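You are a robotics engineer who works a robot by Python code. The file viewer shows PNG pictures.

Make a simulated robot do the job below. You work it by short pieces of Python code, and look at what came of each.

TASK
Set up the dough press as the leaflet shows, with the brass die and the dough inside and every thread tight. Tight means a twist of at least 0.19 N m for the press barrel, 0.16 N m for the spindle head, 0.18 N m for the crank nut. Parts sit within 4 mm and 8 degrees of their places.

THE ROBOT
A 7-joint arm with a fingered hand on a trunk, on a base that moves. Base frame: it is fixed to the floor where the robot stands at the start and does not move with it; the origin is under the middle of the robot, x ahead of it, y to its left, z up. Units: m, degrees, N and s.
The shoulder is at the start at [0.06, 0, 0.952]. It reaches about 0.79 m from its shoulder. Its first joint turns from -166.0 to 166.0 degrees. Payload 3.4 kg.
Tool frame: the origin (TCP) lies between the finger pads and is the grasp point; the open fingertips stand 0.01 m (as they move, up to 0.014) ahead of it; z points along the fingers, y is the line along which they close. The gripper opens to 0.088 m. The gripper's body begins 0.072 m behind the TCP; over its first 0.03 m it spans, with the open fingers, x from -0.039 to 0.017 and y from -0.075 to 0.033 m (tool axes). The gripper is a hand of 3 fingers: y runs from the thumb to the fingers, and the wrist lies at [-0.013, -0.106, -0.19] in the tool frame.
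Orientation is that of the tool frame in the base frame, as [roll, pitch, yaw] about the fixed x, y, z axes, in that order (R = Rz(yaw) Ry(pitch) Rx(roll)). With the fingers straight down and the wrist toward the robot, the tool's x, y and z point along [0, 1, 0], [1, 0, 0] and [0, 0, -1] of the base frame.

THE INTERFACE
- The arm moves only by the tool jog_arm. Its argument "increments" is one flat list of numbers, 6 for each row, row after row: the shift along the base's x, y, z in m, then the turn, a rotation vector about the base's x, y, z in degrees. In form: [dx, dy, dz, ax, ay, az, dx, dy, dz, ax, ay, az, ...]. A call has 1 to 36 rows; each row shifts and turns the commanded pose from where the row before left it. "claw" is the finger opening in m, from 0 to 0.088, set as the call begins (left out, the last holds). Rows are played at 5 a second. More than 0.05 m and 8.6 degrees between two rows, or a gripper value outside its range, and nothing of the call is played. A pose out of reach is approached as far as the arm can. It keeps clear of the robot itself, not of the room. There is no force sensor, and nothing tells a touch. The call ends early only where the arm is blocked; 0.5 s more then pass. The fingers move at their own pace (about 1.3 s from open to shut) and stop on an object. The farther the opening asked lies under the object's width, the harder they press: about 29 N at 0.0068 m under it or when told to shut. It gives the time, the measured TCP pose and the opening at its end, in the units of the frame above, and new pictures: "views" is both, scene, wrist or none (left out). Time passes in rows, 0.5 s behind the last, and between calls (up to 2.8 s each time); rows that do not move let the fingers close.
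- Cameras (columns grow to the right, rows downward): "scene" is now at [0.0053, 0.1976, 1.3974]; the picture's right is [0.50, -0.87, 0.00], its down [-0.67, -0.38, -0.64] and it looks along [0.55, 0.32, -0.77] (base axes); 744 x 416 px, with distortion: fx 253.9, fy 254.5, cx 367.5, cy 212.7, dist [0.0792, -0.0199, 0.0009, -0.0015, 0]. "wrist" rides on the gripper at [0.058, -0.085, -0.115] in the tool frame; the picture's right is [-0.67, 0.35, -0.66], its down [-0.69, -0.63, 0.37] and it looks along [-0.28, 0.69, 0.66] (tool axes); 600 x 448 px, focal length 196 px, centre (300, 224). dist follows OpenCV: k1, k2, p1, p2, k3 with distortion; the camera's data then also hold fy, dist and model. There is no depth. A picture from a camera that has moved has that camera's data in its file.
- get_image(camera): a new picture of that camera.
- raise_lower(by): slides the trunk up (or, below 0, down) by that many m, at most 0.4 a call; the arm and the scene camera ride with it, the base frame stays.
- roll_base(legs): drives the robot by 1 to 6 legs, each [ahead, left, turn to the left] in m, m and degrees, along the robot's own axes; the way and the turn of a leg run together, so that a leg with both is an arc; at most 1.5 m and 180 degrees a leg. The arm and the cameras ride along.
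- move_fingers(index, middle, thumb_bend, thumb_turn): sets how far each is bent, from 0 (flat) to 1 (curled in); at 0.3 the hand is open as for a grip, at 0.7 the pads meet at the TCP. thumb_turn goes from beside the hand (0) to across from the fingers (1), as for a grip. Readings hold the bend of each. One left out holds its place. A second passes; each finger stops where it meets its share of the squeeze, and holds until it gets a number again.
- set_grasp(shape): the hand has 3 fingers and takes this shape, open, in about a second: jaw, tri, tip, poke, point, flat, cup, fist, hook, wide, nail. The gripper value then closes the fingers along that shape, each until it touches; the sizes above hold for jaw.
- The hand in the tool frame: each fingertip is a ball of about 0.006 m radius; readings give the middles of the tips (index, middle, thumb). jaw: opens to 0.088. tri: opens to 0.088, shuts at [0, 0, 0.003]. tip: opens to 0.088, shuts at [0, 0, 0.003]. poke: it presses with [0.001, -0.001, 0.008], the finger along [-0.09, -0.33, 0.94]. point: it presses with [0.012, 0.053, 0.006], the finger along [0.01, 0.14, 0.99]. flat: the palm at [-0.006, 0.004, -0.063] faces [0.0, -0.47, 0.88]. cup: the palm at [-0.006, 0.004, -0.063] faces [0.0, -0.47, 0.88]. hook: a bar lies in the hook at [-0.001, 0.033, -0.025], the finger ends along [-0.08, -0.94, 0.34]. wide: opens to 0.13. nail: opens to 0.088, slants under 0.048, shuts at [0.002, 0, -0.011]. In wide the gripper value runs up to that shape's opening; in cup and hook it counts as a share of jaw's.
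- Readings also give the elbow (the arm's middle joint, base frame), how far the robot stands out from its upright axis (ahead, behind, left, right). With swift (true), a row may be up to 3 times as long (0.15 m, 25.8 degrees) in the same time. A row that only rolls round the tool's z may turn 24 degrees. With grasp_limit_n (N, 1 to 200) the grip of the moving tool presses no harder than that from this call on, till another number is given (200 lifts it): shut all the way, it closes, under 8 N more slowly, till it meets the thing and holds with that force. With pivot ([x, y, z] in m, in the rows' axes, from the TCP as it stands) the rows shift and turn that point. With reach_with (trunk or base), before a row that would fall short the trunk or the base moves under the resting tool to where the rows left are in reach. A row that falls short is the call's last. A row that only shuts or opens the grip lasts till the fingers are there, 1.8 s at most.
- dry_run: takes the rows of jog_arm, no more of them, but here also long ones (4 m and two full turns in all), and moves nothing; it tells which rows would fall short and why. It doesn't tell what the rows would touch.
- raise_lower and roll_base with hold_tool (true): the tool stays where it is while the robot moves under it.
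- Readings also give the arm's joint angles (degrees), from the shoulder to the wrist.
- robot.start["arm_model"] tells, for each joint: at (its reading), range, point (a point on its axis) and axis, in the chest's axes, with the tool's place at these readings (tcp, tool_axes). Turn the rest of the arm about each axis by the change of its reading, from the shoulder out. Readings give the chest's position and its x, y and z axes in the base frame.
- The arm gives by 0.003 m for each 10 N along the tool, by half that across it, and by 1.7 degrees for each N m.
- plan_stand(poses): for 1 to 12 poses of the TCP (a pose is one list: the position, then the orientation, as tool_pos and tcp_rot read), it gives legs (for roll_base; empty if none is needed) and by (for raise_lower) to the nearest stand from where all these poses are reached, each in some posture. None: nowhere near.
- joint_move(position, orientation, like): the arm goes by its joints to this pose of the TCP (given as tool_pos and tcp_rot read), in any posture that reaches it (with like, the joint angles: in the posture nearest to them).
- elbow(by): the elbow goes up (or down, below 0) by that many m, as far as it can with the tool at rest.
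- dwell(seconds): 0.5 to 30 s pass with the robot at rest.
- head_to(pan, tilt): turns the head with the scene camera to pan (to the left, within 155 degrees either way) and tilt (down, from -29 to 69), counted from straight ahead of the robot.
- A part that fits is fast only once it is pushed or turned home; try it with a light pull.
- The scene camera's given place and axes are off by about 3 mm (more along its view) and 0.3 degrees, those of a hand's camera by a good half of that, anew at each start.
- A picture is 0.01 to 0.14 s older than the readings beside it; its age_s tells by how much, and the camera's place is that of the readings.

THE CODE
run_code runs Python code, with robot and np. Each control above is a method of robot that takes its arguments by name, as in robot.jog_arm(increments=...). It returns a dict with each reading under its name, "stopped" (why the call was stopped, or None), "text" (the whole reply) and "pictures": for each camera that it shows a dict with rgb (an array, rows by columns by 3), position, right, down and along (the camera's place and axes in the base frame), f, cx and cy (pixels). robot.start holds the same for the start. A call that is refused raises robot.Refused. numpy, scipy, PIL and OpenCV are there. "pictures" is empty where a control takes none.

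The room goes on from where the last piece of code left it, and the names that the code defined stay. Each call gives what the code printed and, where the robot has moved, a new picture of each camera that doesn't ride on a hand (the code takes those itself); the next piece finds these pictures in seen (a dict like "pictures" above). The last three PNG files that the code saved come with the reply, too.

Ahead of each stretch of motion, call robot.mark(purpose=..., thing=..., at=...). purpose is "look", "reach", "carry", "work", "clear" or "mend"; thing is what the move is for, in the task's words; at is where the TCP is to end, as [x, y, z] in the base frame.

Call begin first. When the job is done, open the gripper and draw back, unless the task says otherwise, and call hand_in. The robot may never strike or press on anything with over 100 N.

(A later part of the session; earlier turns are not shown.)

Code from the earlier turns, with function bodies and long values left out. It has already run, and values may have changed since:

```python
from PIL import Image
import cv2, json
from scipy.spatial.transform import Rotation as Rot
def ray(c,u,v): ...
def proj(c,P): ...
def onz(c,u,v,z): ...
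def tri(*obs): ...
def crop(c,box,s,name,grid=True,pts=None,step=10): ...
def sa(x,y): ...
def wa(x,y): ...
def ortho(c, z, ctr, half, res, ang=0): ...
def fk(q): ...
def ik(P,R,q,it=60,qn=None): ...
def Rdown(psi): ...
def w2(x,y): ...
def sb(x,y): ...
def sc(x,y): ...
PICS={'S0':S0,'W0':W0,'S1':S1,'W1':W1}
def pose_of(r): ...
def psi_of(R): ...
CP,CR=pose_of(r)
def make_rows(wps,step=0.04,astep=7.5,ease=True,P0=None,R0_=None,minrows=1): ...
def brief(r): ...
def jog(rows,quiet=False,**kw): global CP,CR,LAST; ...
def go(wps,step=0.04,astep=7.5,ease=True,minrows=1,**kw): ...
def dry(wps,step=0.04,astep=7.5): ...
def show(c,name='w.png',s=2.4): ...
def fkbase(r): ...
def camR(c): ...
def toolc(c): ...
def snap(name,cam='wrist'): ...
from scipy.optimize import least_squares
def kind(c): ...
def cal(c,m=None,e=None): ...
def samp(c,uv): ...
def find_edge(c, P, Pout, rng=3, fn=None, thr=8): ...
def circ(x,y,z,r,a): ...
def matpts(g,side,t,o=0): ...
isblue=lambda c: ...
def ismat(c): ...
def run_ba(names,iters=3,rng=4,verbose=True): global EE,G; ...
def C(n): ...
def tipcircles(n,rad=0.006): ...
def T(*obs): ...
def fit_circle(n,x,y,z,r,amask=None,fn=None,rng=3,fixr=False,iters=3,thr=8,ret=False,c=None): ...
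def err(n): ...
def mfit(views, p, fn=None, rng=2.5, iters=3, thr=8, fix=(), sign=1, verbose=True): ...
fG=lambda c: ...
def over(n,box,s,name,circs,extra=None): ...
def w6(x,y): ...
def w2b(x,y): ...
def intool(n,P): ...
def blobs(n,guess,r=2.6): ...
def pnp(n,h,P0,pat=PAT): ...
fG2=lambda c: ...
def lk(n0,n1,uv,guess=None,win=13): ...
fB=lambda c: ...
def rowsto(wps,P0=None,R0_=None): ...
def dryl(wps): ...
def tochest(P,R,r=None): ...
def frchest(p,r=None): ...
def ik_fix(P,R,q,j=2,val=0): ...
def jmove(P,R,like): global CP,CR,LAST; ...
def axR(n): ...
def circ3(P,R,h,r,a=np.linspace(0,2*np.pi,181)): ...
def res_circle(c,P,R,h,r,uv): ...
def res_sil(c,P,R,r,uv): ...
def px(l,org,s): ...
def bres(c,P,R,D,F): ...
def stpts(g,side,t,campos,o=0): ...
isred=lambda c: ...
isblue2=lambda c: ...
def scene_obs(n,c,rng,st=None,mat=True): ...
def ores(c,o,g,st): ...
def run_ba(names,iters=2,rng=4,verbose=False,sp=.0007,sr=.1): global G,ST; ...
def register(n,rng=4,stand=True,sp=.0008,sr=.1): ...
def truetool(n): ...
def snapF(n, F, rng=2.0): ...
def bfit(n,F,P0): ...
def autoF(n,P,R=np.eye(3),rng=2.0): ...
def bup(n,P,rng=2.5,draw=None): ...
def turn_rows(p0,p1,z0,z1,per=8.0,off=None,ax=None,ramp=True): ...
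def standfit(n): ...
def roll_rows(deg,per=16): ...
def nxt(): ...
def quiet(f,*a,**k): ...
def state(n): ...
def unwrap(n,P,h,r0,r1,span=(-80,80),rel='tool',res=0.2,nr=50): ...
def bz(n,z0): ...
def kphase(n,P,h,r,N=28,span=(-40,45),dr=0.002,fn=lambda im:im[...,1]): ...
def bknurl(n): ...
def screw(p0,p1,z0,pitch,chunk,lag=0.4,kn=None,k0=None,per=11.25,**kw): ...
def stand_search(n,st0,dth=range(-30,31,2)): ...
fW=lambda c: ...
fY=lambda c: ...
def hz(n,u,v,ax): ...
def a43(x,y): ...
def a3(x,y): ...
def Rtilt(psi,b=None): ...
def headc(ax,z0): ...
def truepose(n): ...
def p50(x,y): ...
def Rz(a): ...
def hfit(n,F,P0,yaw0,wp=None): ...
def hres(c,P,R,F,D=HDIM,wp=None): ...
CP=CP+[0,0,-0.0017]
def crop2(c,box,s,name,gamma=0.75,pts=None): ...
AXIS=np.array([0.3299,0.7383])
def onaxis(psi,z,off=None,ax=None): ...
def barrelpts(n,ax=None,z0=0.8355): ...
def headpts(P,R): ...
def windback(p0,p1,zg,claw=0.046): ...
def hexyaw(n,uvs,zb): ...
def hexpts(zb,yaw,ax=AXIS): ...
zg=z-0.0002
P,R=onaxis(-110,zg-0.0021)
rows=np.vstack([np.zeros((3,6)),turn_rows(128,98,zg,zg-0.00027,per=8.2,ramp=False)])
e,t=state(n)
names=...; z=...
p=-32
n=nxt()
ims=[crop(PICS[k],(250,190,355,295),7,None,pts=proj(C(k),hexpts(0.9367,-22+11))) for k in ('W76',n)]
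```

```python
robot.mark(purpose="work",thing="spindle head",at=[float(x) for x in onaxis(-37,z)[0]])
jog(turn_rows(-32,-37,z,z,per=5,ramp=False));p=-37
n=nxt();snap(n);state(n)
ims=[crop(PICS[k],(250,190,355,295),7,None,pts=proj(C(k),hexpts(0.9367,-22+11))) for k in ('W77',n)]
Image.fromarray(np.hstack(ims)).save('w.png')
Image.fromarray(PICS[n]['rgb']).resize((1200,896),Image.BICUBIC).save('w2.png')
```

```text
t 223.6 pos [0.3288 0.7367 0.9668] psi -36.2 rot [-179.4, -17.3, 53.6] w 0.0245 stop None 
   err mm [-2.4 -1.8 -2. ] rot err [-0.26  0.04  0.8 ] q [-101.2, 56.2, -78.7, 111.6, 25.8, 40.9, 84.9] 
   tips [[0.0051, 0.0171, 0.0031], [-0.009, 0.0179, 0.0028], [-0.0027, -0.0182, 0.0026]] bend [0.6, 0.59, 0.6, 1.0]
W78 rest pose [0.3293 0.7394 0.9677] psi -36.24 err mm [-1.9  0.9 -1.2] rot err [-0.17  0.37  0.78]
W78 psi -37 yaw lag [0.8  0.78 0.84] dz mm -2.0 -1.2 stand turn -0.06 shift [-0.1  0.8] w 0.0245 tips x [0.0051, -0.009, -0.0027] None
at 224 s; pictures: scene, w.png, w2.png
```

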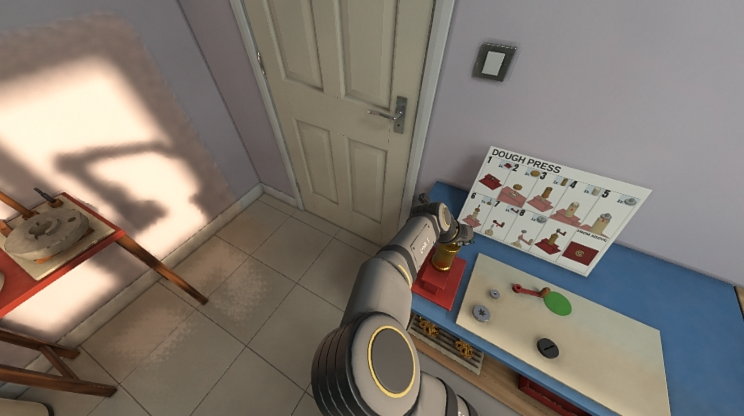

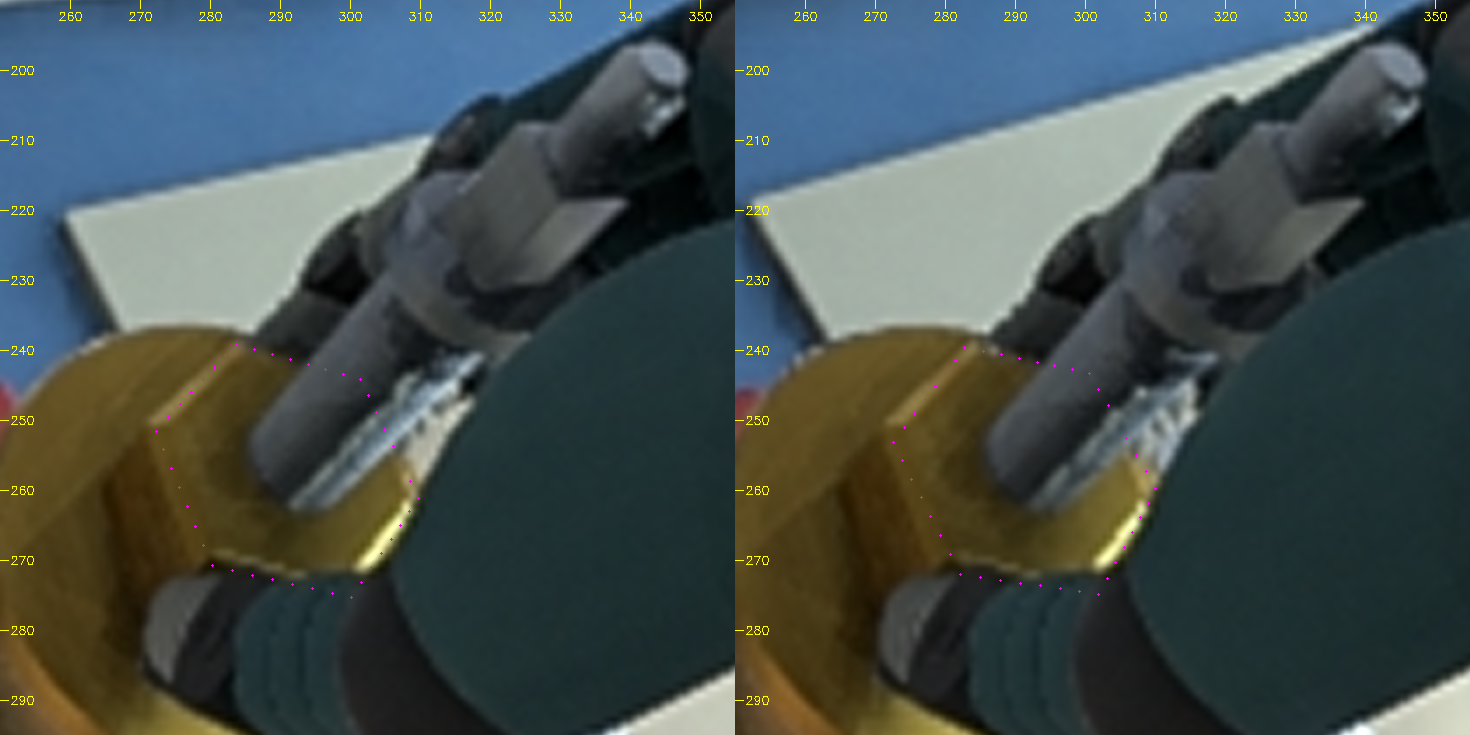

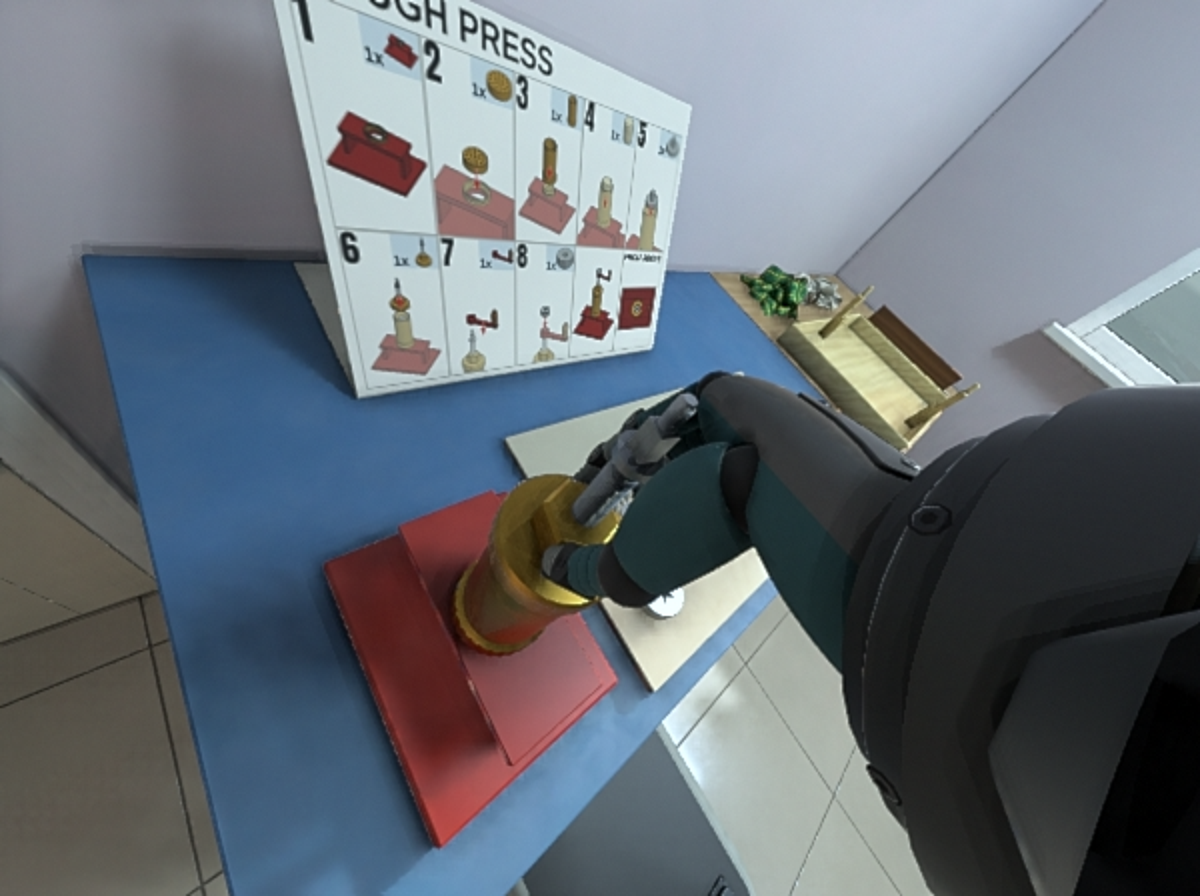

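```python
cands=[]
for k,c in PICS.items():
    if not k.startswith('W'): continue
    try: cc=C(k)
    except Exception as e: continue
    P=np.array([[0.51,0.53,0.785]]);d=(P[0]-cc['position']);
    if d@cc['along']<0.05: continue
    uv=proj(cc,P)[0]
    if 20<uv[0]<580 and 20<uv[1]<430: cands.append((round(float(d@cc['along']),3),k,uv.round(),round(psi_of(c['cmd'][1])) if 'cmd' in c else None, k in EE))
cands.sort(key=lambda x:x[0]);
for x in cands[:40]: print(x)
ims=[]
for d,k,uv,_,_ in cands[:24]:
    h=0.06/d*196*1.3
    a=crop(PICS[k],(uv[0]-h,uv[1]-h,uv[0]+h,uv[1]+h),300/(2*h),None,grid=False);a=cv2.resize(a,(300,300));cv2.putText(a,k,(5,20),0,0.7,(255,255,0),2);ims.append(a)
while len(ims)<24: ims.append(np.zeros_like(ims[0]))
Image.fromarray(np.vstack([np.hstack(ims[i:i+6]) for i in range(0,24,6)])).save('w.png')
```

```text
(0.186, 'W39', array([324., 338.]), 35, True)
(0.195, 'W56', array([124., 114.]), 14, True)
(0.196, 'W55', array([125., 114.]), 14, True)
(0.219, 'W38', array([292., 336.]), 35, True)
(0.223, 'W57', array([132., 148.]), 14, True)
(0.225, 'W54', array([181., 112.]), 27, True)
(0.229, 'W12', array([304., 333.]), 100, False)
(0.23, 'W13', array([304., 333.]), 100, True)
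(0.232, 'W50', array([183., 121.]), 27, True)
(0.232, 'W51', array([183., 121.]), 27, True)
(0.233, 'W52', array([181., 122.]), 27, True)
(0.261, 'W53', array([182., 150.]), 27, True)
(0.272, 'W30', array([147.,  99.]), -110, True)
(0.283, 'W11', array([268., 330.]), 100, True)
(0.288, 'W26', array([346., 426.]), 51, True)
(0.29, 'W49', array([186., 174.]), 27, True)
(0.315, 'W74', array([394., 393.]), 38, True)
(0.319, 'W70', array([126., 184.]), -124, True)
(0.322, 'W35', array([356., 385.]), 40, True)
(0.341, 'W8', array([388., 321.]), 20, False)
(0.342, 'W9', array([387., 322.]), 20, False)
(0.343, 'W7', array([386., 321.]), 20, False)
(0.346, 'W18', array([353., 368.]), 35, True)
(0.354, 'W10', array([379., 323.]), 20, True)
(0.364, 'W69', array([171., 176.]), -110, True)
(0.366, 'W63', array([171., 179.]), -110, True)
(0.367, 'W41', array([338., 365.]), 35, True)
(0.367, 'W60', array([171., 178.]), -110, True)
(0.367, 'W61', array([171., 178.]), -110, True)
(0.369, 'W6', array([367., 320.]), 20, True)
(0.393, 'W29', array([260., 147.]), -72, True)
(0.399, 'W40', array([320., 361.]), 35, True)
(0.403, 'W66', array([379., 305.]), 10, True)
(0.405, 'W75', array([379., 301.]), 8, True)
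(0.409, 'W47', array([345., 322.]), 20, True)
(0.41, 'W27', array([353., 297.]), 10, True)
(0.417, 'W2', array([253., 217.]), None, True)
(0.423, 'W42', array([292., 264.]), -12, True)
(0.423, 'W48', array([287., 255.]), -15, True)
(0.427, 'W36', array([350., 273.]), 0, True)
at 224 s; pictures: w.png
```

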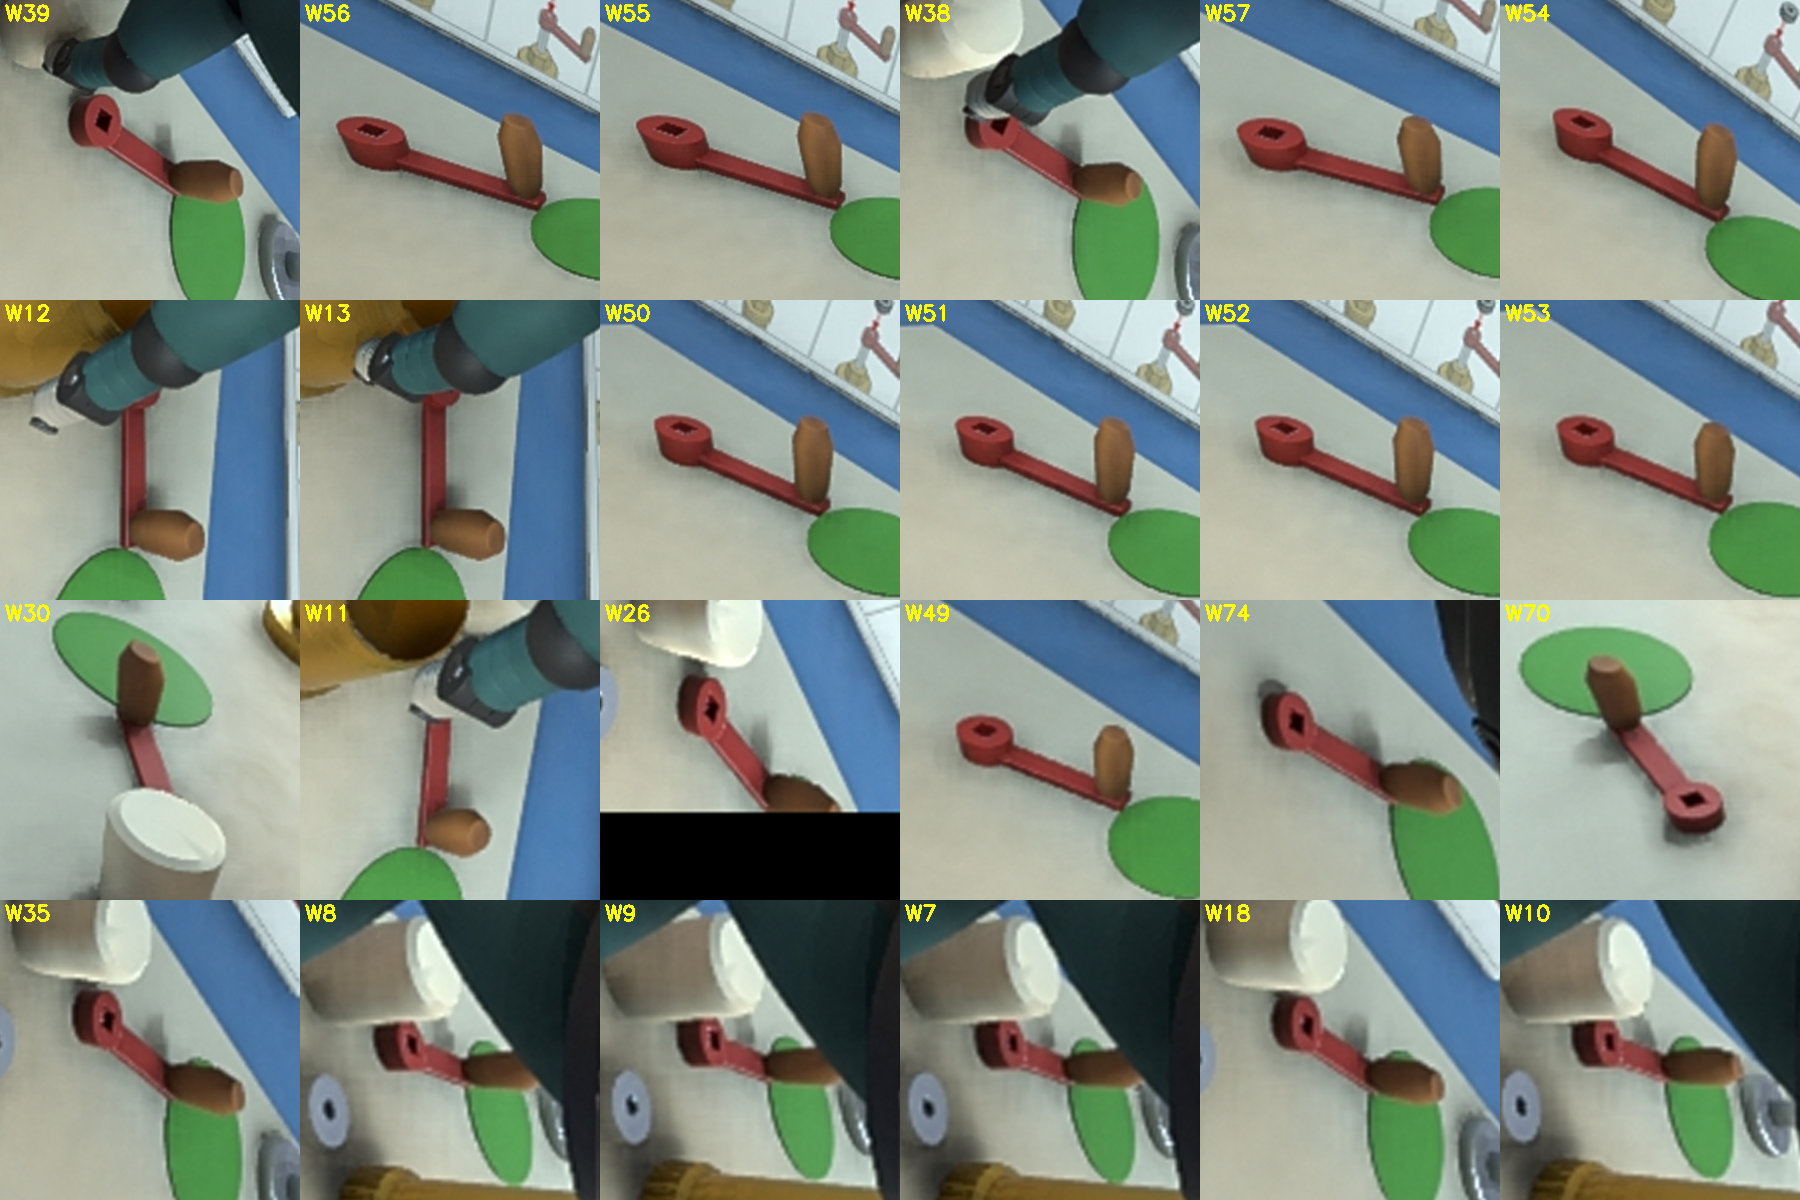

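```python
a=crop(PICS['W39'],(270,305,395,375),12,'a.png')
b=crop(PICS['W55'],(70,85,185,160),13,'b.png')
c_=crop(PICS['W13'],(280,290,350,380),11,None)
d_=crop(PICS['W70'],(100,155,156,211),17.7,None)
Image.fromarray(np.hstack([c_,d_[:c_.shape[0]]])).save('c.png')
```

```text
at 224 s; pictures: a.png, b.png, c.png
```

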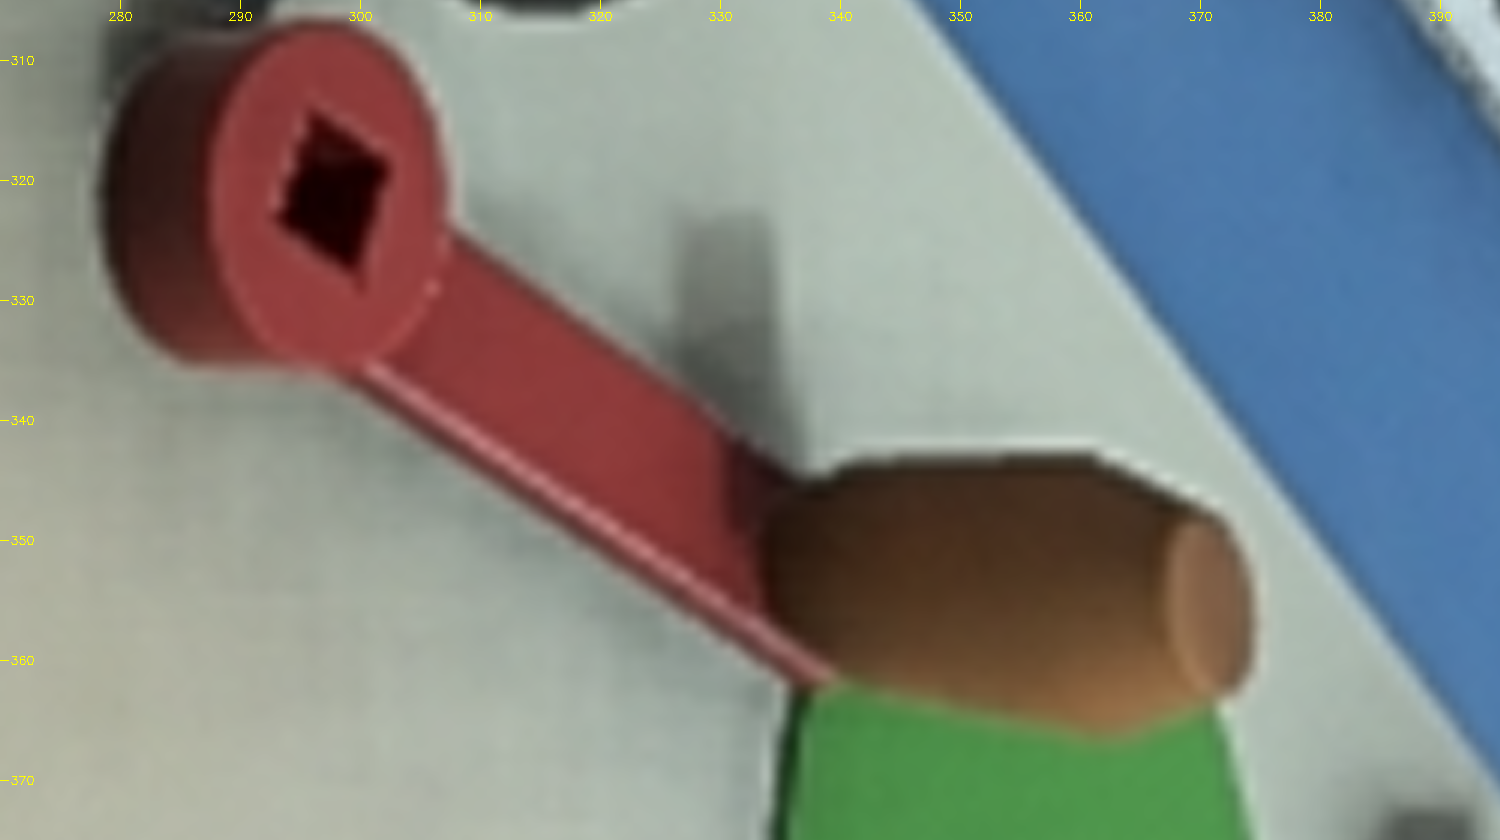

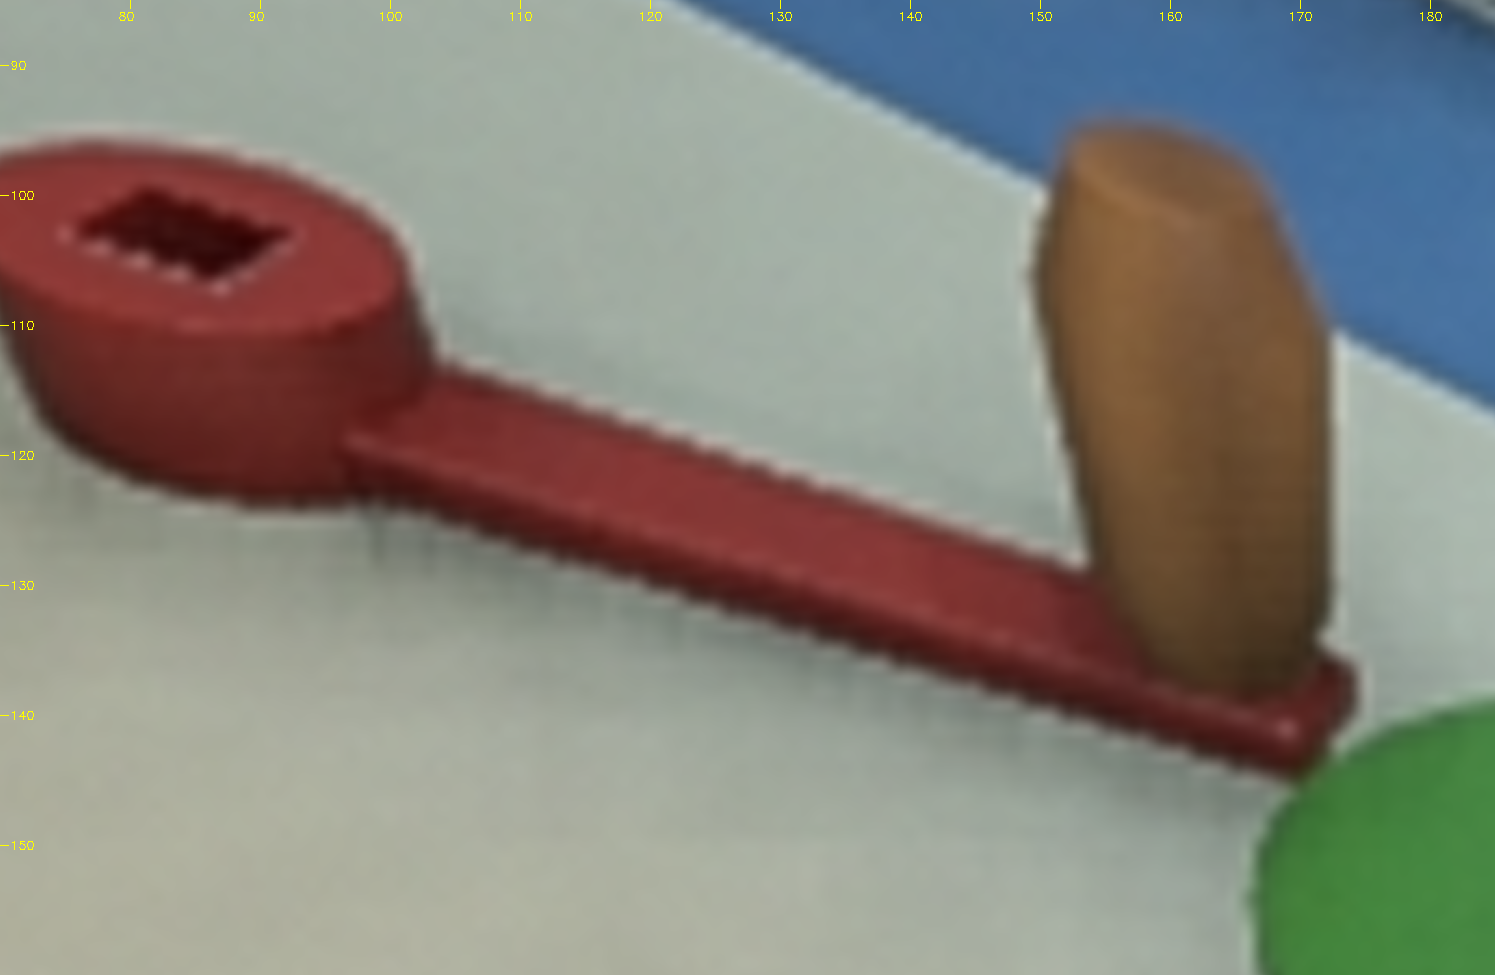

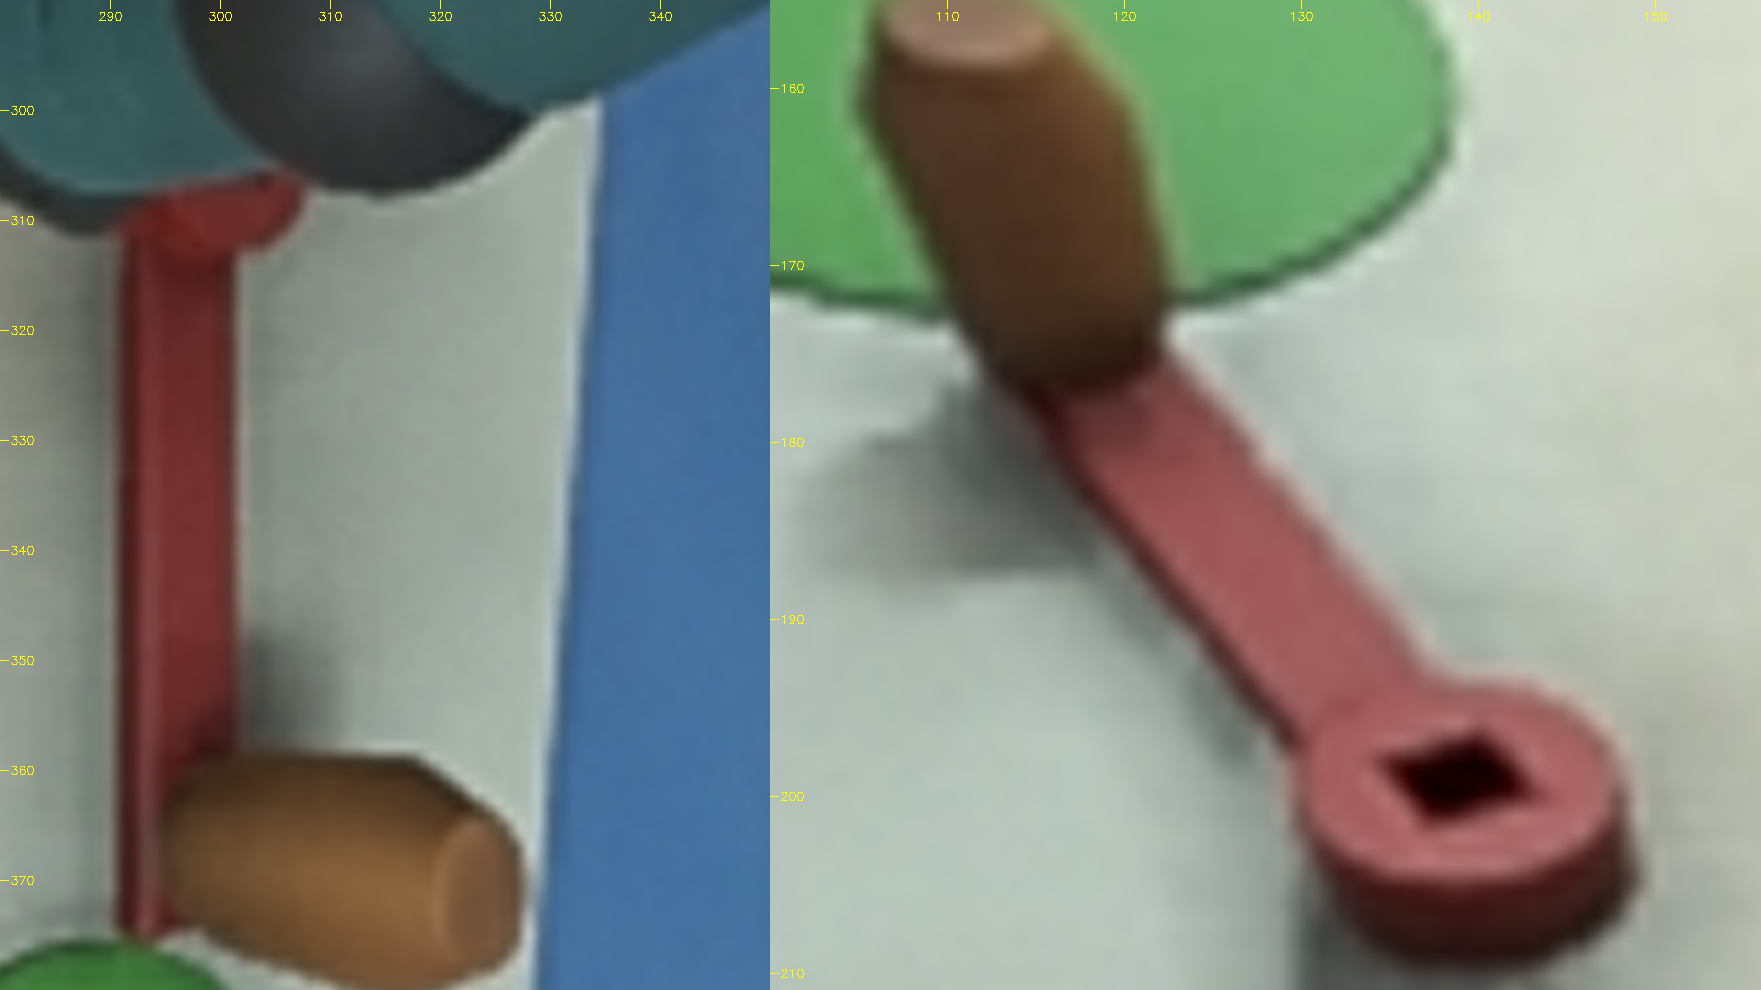

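```python
def PX(pts,s,o,dx=0): return (np.array(pts,float).reshape(-1,2)-[dx,0])/s+np.array(o)
CF={}
f=lambda p:PX(p,12,(270,305))
CF['W39']=dict(hole=f([(312,108),(393,163),(360,283),(270,217)]),top=f([(310,20),(380,42),(425,110),(448,200),(435,290),(380,355),(335,368),(270,335),(225,270),(207,180),(222,95),(260,42)]),
 bot=f([(100,190),(112,110),(115,280),(150,340)]),ht=f([(1210,605)]),edge=f([(375,372),(830,675),(455,230),(800,478)]))
f=lambda p:PX(p,13,(70,85))
CF['W55']=dict(hole=f([(66,235),(148,187),(297,232),(220,288)]),top=f([(0,152),(100,140),(200,150),(300,180),(370,220),(403,265),(370,310),(300,333),(200,330),(100,315),(0,280)]),
 bot=f([(50,430),(120,475),(200,500),(300,508)]),ht=f([(1165,168)]),edge=f([(440,357),(1095,568),(350,437),(1290,730)]),low=f([(420,513),(1300,783)]))
f=lambda p:PX(p,17.7,(100,155),770)
CF['W70']=dict(hole=f([(1375,757),(1483,730),(1540,795),(1430,826)]),top=f([(1300,770),(1330,840),(1400,877),(1480,882),(1570,855),(1620,790),(1600,725),(1530,685)]),ht=f([(965,22)]),bot=f([(1400,955),(1480,967),(1560,948),(1620,905)]))
f=lambda p:PX(p,11,(280,290))
CF['W13']=dict(ht=f([(482,895)]),edge=f([(237,260),(237,750),(145,300),(145,930)]))
def linedist(c,A,B,uv):
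    a,b=proj(c,np.array([A,B]));d=(b-a)/np.linalg.norm(b-a);return (uv-a)@np.array([-d[1],d[0]])
def crank_res(c,P,R,F,D):
    out=[]
    if 'hole' in F:
        s=D['s'];M=proj(c,P+np.array([[s,s,D['h']],[s,-s,D['h']],[-s,-s,D['h']],[-s,s,D['h']]])@R.T)
        for uv in F['hole']:
            e=M-uv;out.append(e[np.argmin((e**2).sum(1))])
    if 'top' in F: out.append(res_circle(c,P,R,D['h'],D['r'],F['top']))
    if 'bot' in F: out.append(res_circle(c,P,R,0,D['r'],F['bot']))
    if 'ht' in F: out.append(2*(proj(c,P+np.array([[D['L'],0,D['H']]])@R.T)[0]-F['ht'][0]))
    for key,h in (('edge',D['a1']),('low',D['a0'])):
        if key in F:
            e=np.array([linedist(c,P+R@[0.01,sg*D['w'],h],P+R@[0.06,sg*D['w'],h],F[key]) for sg in (1,-1)])
            out.append(e[np.abs(e).argmin(0),np.arange(e.shape[1])])
    return np.concatenate(out)
def Rzy(yaw,pitch,roll=0): return Rot.from_euler('xyz',[roll,pitch,yaw],degrees=True).as_matrix()
KEYS=['r','h','s','L','H','w','a1','a0'];VN=list(CF)
def ff(x):
    D=dict(zip(KEYS,x[5:13]));out=[]
    for i,k in enumerate(VN):
        d=x[13+3*i:16+3*i];out+= [crank_res(C(k),x[:3]+d,Rzy(x[3],x[4]),CF[k],D)/0.3,d/0.0007]
    return np.concatenate(out)
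x0=np.r_[0.490,0.555,0.7695,-52,2,0.012,0.012,0.004,0.065,0.045,0.006,0.007,0.003,np.zeros(12)]
s=least_squares(ff,x0,x_scale=np.r_[[1e-3]*3,1,1,[1e-3]*20],loss='soft_l1')
CD=dict(zip(KEYS,s.x[5:13]));CK=s.x[:5].copy();print(CK,{k:round(v*1e3,2) for k,v in CD.items()},(s.x[13:]*1e3).round(1),s.fun.std())
```

```text
[  0.4889   0.5555   0.7691 -51.815    0.1765] {'r': np.float64(11.81), 'h': np.float64(13.4), 's': np.float64(4.4), 'L': np.float64(65.84), 'H': np.float64(45.24), 'w': np.float64(6.4), 'a1': np.float64(5.54), 'a0': np.float64(0.58)} [ 0.1  0.7 -0.2  0.1 -0.2  0.  -0.1 -0.4 -0.1 -0.1  0.   0.3] 0.8468808596161476
at 224 s; pictures: none, as the robot has not moved
```

```python
HS=np.array([[0.005,0.03,0.003,.008],[-0.009,0.03,0.003,.008],[0,-0.03,0.003,.008],[0.007,0.04,-0.025,.011],[-0.012,0.04,-0.025,.011],[0,-0.04,-0.025,.013],
 [0.008,0.03,-0.055,.013],[-0.012,0.03,-0.055,.013],[-0.003,-0.04,-0.055,.016],[-0.011,0.0,-0.09,.028],[-0.011,-0.045,-0.10,.03],[-0.013,-0.07,-0.14,.045],[-0.013,-0.106,-0.19,.055],[0.058,-0.085,-0.115,.03]])
def clear_of_press(rows,P=None,R=None,top=1.041,extra=None):
    P=CP.copy() if P is None else P.copy();R=CR.copy() if R is None else R.copy();out=[]
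    zs=np.arange(0.835,top,0.004);rs=np.where(zs<0.952,0.030,np.where(zs<0.971,0.0165,0.0085))
    for w in rows:
        P=P+w[:3];R=Rot.from_rotvec(np.radians(w[3:])).as_matrix()@R
        H=HS if extra is None else np.vstack([HS,extra]);X=P+H[:,:3]@R.T;rr=np.linalg.norm(X[:,:2]-AXIS,axis=1)
        d=np.hypot(np.maximum(rr[:,None]-rs[None],0),X[:,2][:,None]-zs[None]).min(1)-H[:,3]
        out.append((round(float(d.min()*1e3)),int(d.argmin())))
    return out
PSIK=CK[3]+90;RK=Rdown(PSIK)
PK=np.r_[CK[:2],0.780]-RK@np.array([-0.002,0,0])
xh=CR[:,0].copy();xh[2]=0;xh/=np.linalg.norm(xh)
wps=[(CP-xh*0.010+[0,0,0.03],CR),(CP-xh*0.032+[0,0,0.085],CR),(np.array([0.385,0.64,1.02]),Rtilt(-10,0) if False else Rdown(-8)),(np.r_[PK[:2]+[-0.015,0.012],0.89],Rdown(PSIK-6)),(np.r_[PK[:2],0.825],RK)]
rows=np.vstack([np.zeros((2,6)),make_rows(wps,step=0.03)]);print(len(rows),clear_of_press(rows))
print(robot.dry_run(increments=[float(x) for x in rows.ravel()])['text'][:400])
dryl(wps+[(PK,RK),(PK+[0,0,0.1],RK),(np.array([0.40,0.65,1.07]),Rdown(85)),(np.r_[AXIS,1.07],Rdown(106)),(np.r_[AXIS,1.025],Rdown(106))])
dryl(wps+[(PK,RK),(PK+[0,0,0.1],RK),(np.array([0.40,0.65,1.07]),Rdown(85)),(np.r_[AXIS,1.07],Rdown(106)),(np.r_[AXIS,1.06],Rdown(200)),(np.r_[AXIS,1.04],Rdown(200)),(np.r_[AXIS,1.04],Rdown(90)),(np.r_[AXIS,1.04],Rdown(-20)),(np.r_[AXIS,1.04],Rdown(-130))]);
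```

```text
19 [(3, 9), (3, 9), (10, 2), (15, 2), (19, 0), (24, 2), (23, 2), (35, 2), (50, 5), (67, 5), (59, 13), (52, 13), (59, 13), (76, 13), (101, 13), (117, 13), (122, 13), (130, 13), (136, 13)]
every row is in reach
fingertips at the last pose, as now bent (base frame): [[0.497, 0.572, 0.82], [0.507, 0.562, 0.82], [0.473, 0.544, 0.821]]
every row is in reach
would fall short: row 10, 14 (row 10: joint 6 at its end (1 is at the shoulder); short by 0.002 m and 7.0 degrees; no clear posture reaches the last pose from here; it does with the base 0.1 m ahead and 0.0 to the left; it does with the tool turned by [12.0, -10.0, 0.0] degrees about the base axes; with reach_with the robot looks for a place from which the rows are in reach)
at 224 s; pictures: scene
```

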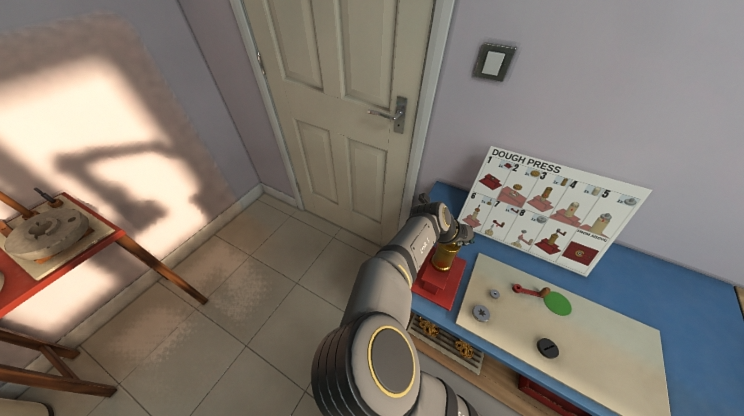

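```python
robot.mark(purpose="clear",thing="spindle head",at=[float(x) for x in wps[1][0]])
k=2+5
jog(rows[:k],claw=0.046,quiet=True) if False else None
robot.mark(purpose="reach",thing="crank",at=[float(x) for x in PK])
jog(rows,claw=0.046)
n=nxt();snap(n);register(n)
def crankpts(P,R,D=None):
    D=D or CD;s=D['s'];h=D['h']
    sq=np.array([[s,s,h],[s,-s,h],[-s,-s,h],[-s,s,h],[s,s,h]]);L=[np.linspace(sq[i],sq[i+1],5) for i in range(4)]
    L+=[np.linspace([0.011,sg*D['w'],D['a1']],[0.072,sg*D['w'],D['a1']],20) for sg in (1,-1)]
    X=P+np.vstack(L)@R.T
    return np.vstack([X,circ3(P,R,h,D['r'])[::4],circ3(P,R,0,D['r'])[::6],circ3(P+R@[D['L'],0,0],R,D['H'],0.0062)[::8]])
uv=proj(C(n),np.array([[0.505,0.535,0.785]]))[0]
crop(PICS[n],(uv[0]-70,uv[1]-55,uv[0]+70,uv[1]+55),9,'w.png',pts=proj(C(n),crankpts(CK[:3],Rzy(CK[3],0))))
Image.fromarray(PICS[n]['rgb']).resize((1200,896),Image.BICUBIC).save('w2.png')
t,Rt_=truepose(n);print(t-CP)
```

```text
t 230.2 pos [0.4862 0.5574 0.8214] psi 38.3 rot [179.8, 0.2, 128.3] w 0.0459 stop None 
   err mm [-1.5  0.3 -3.6] rot err [-0.03 -0.28  0.12] q [37.5, 47.8, 29.3, 109.1, -7.9, -3.8, -29.9] 
   tips [[0.0053, 0.0289, 0.0034], [-0.009, 0.0288, 0.003], [-0.0006, -0.0301, 0.0016]] bend [0.49, 0.49, 0.5, 1.0]
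W79 rest pose [0.4871 0.5576 0.8216] psi 38.15 err mm [-0.6  0.5 -3.4] rot err [-0.19 -0.11 -0.04]
reg W79 [-0.81 -0.24  0.66] [ 0.07 -0.03 -0.05] [(0, 56, 0.1, 0.1), (5, 21, -0.09, 0.22), (2, 23, -0.08, 0.12), (8, 20, -0.02, 0.36), (4, 30, -0.13, 0.23)]
[-0.0007  0.0013 -0.0043]
at 230 s; pictures: scene, w.png, w2.png
```

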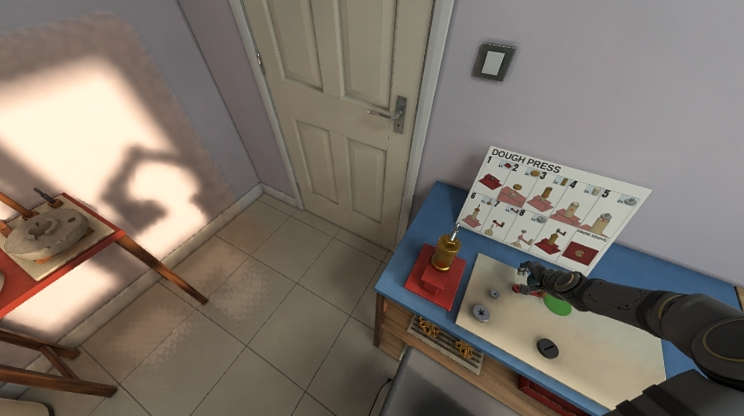

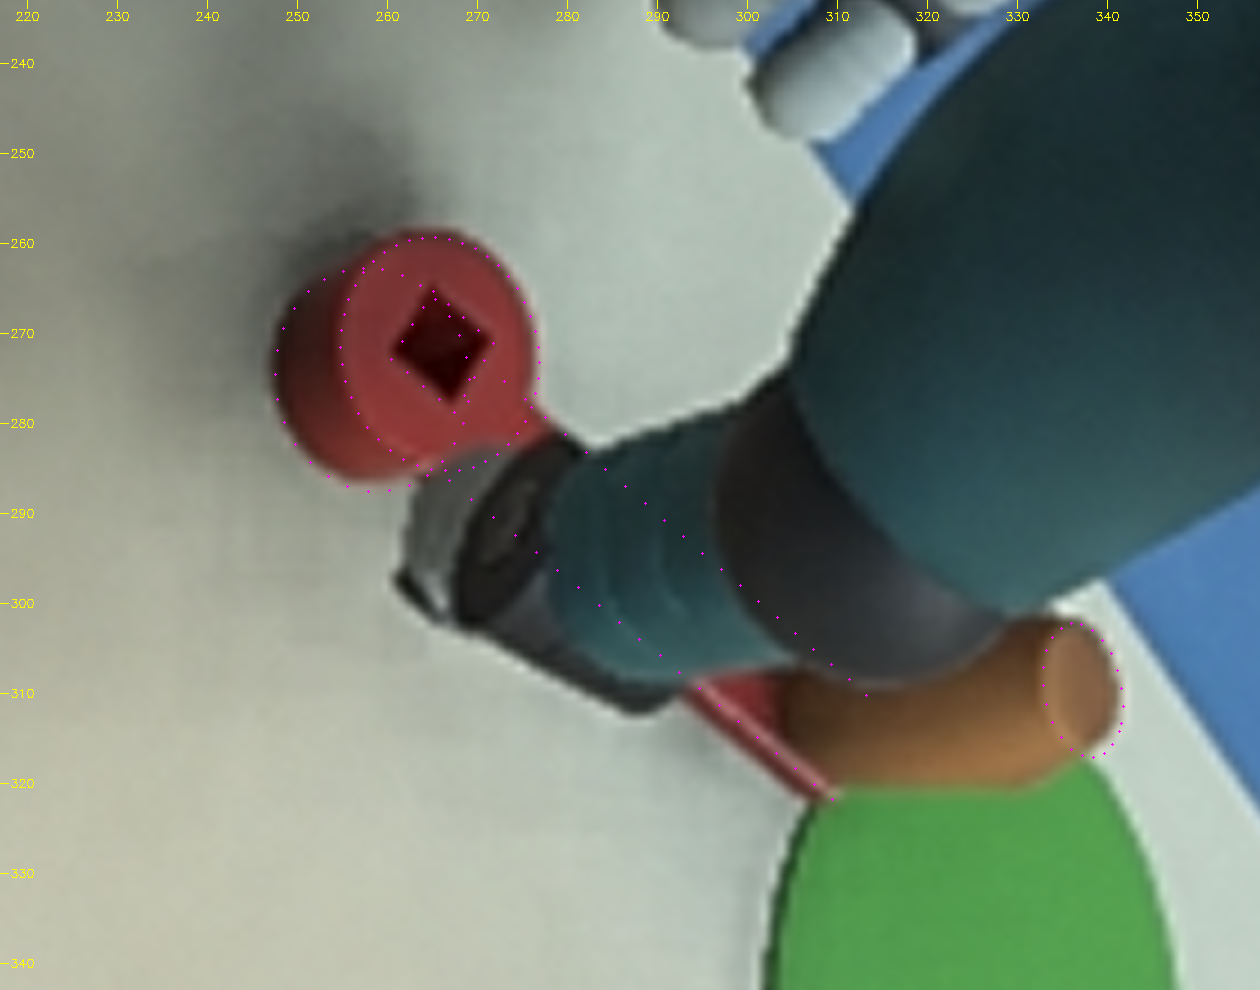

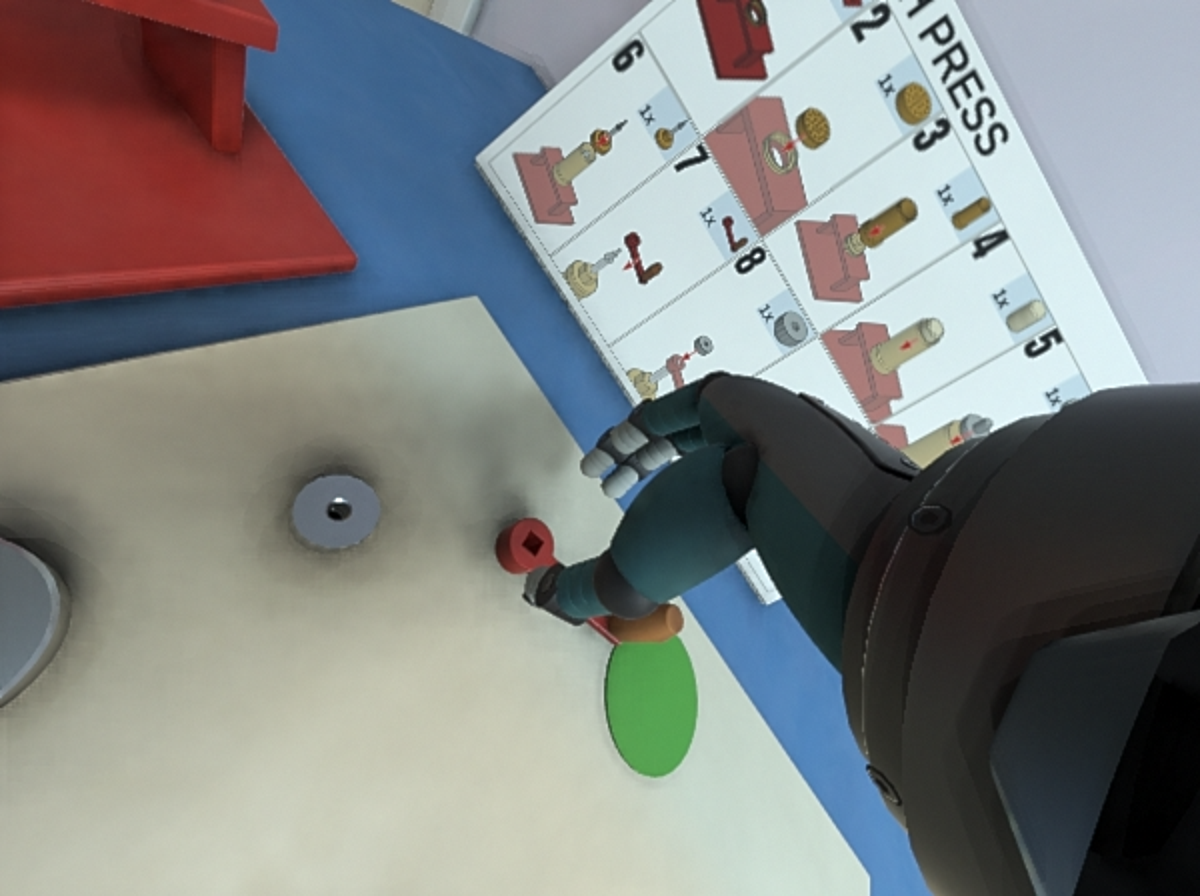

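```python
CP=CP+np.array([-0.0008,0.0009,-0.0038])
PK=np.r_[CK[:2]+[-0.0001,0.0003],0.7805]-RK@np.array([-0.002,0,0])
robot.mark(purpose="reach",thing="crank",at=[float(x) for x in PK])
go([(PK,RK)],step=0.014,claw=0.040)
n=nxt();snap(n);register(n);t,Rt_=truepose(n);print(t-CP,'hub in tool',Rt_.T@(CK[:3]-t))
uv=proj(C(n),np.array([[0.505,0.535,0.785]]))[0]
crop(PICS[n],(250,215,410,335),8,'w.png',pts=proj(C(n),crankpts(CK[:3],Rzy(CK[3],0))))
```

```text
t 231.5 pos [0.488  0.5571 0.7826] psi 38.3 rot [179.8, 0.2, 128.3] w 0.0384 stop None 
   err mm [ 0.4 -0.3  2.1] rot err [-0.03 -0.28  0.12] q [36.2, 54.9, 27.2, 105.8, -9.4, -7.4, -31.1] 
   tips [[0.0048, 0.0265, 0.0043], [-0.0093, 0.0256, 0.0029], [0.0, -0.0256, 0.0032]] bend [0.52, 0.52, 0.53, 1.0]
W80 rest pose [0.4879 0.556  0.783 ] psi 38.19 err mm [ 0.3 -1.4  2.5] rot err [-0.14 -0.2   0.  ]
reg W80 [-1.09 -0.62  1.06] [ 0.03 -0.11 -0.06] [(0, 47, 0.18, 0.1), (5, 21, -0.16, 0.37), (2, 26, -0.19, 0.25), (8, 18, -0.15, 0.35), (4, 29, -0.25, 0.31)]
[ 0.0001 -0.0002  0.0012] hub in tool [-0.002  -0.0001  0.0127]
at 231 s; pictures: scene, w.png
```

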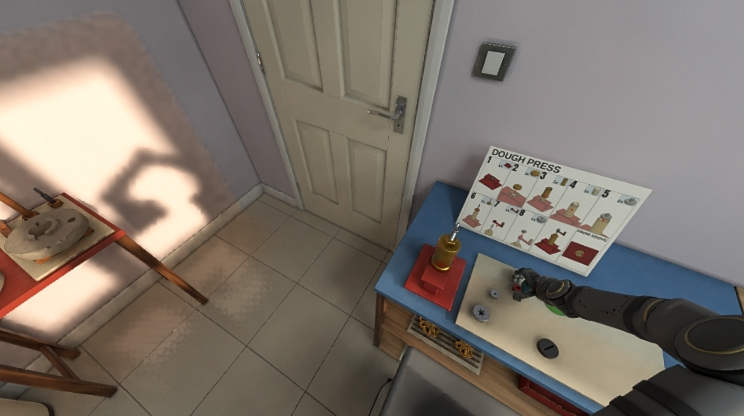

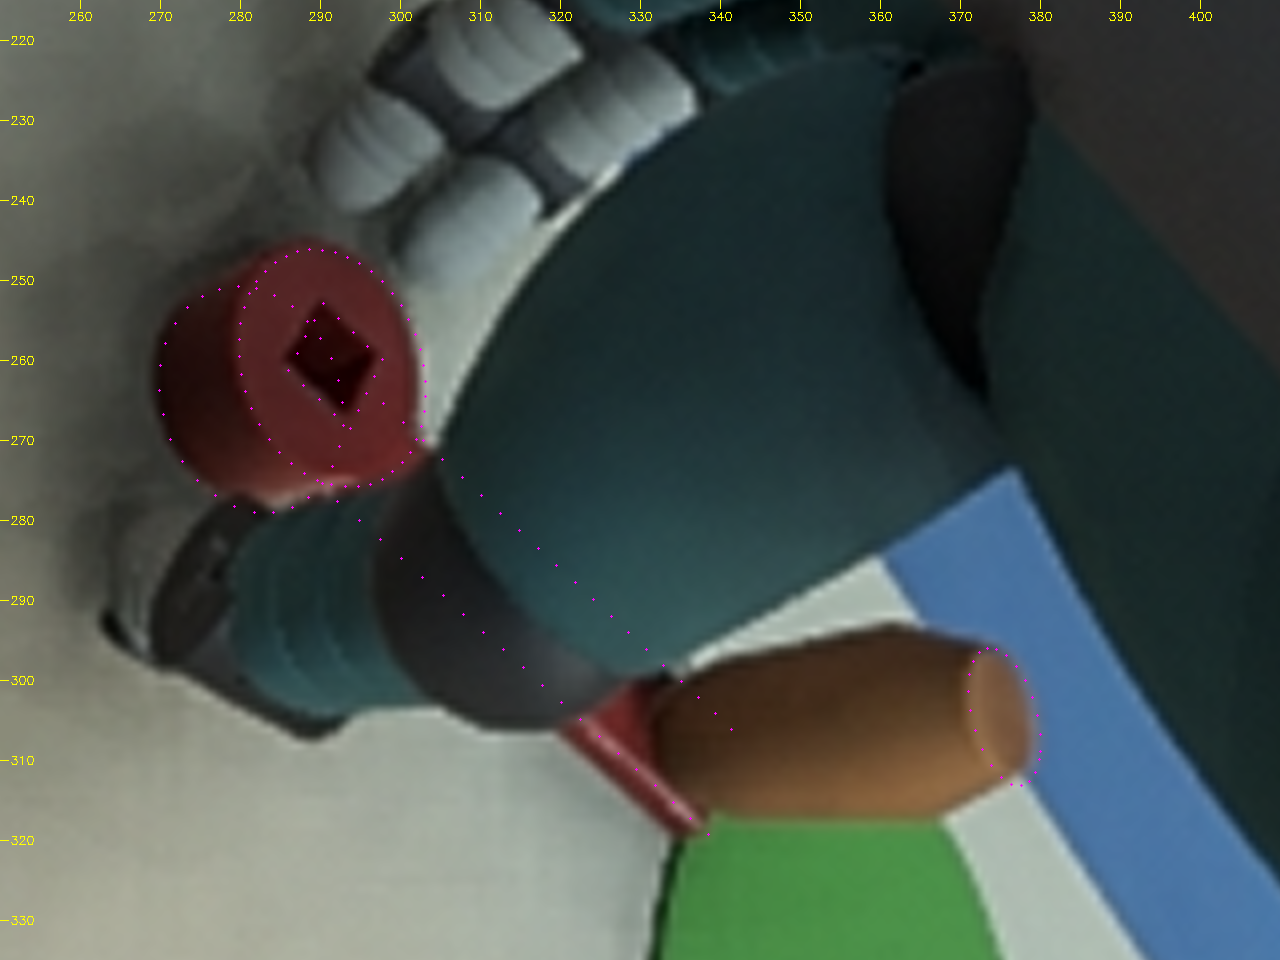

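```python
CP=CP+np.array([0,0,0.0012])
rows=np.vstack([[0,0,-0.0015,0,0,0],np.zeros((2,6))])
jog(rows,claw=0.0160)
n=nxt();snap(n)
robot.mark(purpose="carry",thing="crank",at=[float(AXIS[0]),float(AXIS[1]),1.025])
go([(CP+[0,0,0.035],CR)],step=0.014)
n2=nxt();snap(n2)
ims=[crop(PICS[k],(255,215,395,335),6,None) for k in (n,n2)]
Image.fromarray(np.hstack(ims)).save('w.png')
```

```text
t 232.7 pos [0.4857 0.5578 0.7815] psi 38.2 rot [179.9, 0.1, 128.2] w 0.0216 stop None 
   err mm [-1.9  0.4  1.3] rot err [-0.02 -0.14  0.02] q [36.1, 55.2, 27.1, 105.7, -9.5, -7.5, -31.1] 
   tips [[0.0057, 0.0146, 0.0026], [-0.0101, 0.0156, 0.0025], [0.0012, -0.0141, 0.0017]] bend [0.62, 0.62, 0.61, 1.0]
W81 rest pose [0.4872 0.5566 0.781 ] psi 38.15 err mm [-0.4 -0.8  0.8] rot err [-0.2  -0.11 -0.03]
t 234.2 pos [0.4881 0.5576 0.8143] psi 38.2 rot [179.8, 0.1, 128.2] w 0.0193 stop None 
   err mm [ 0.5  0.2 -0.9] rot err [ 0.05 -0.22  0.02] q [37.2, 49.1, 28.8, 108.2, -8.5, -4.3, -29.8] 
   tips [[0.0062, 0.0138, 0.0031], [-0.0092, 0.0144, 0.0034], [-0.0001, -0.0149, 0.0018]] bend [0.64, 0.62, 0.61, 1.0]
W82 rest pose [0.4893 0.5585 0.8147] psi 38.23 err mm [ 1.7  1.1 -0.5] rot err [-0.13 -0.08  0.04]
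at 234 s; pictures: scene, w.png
```

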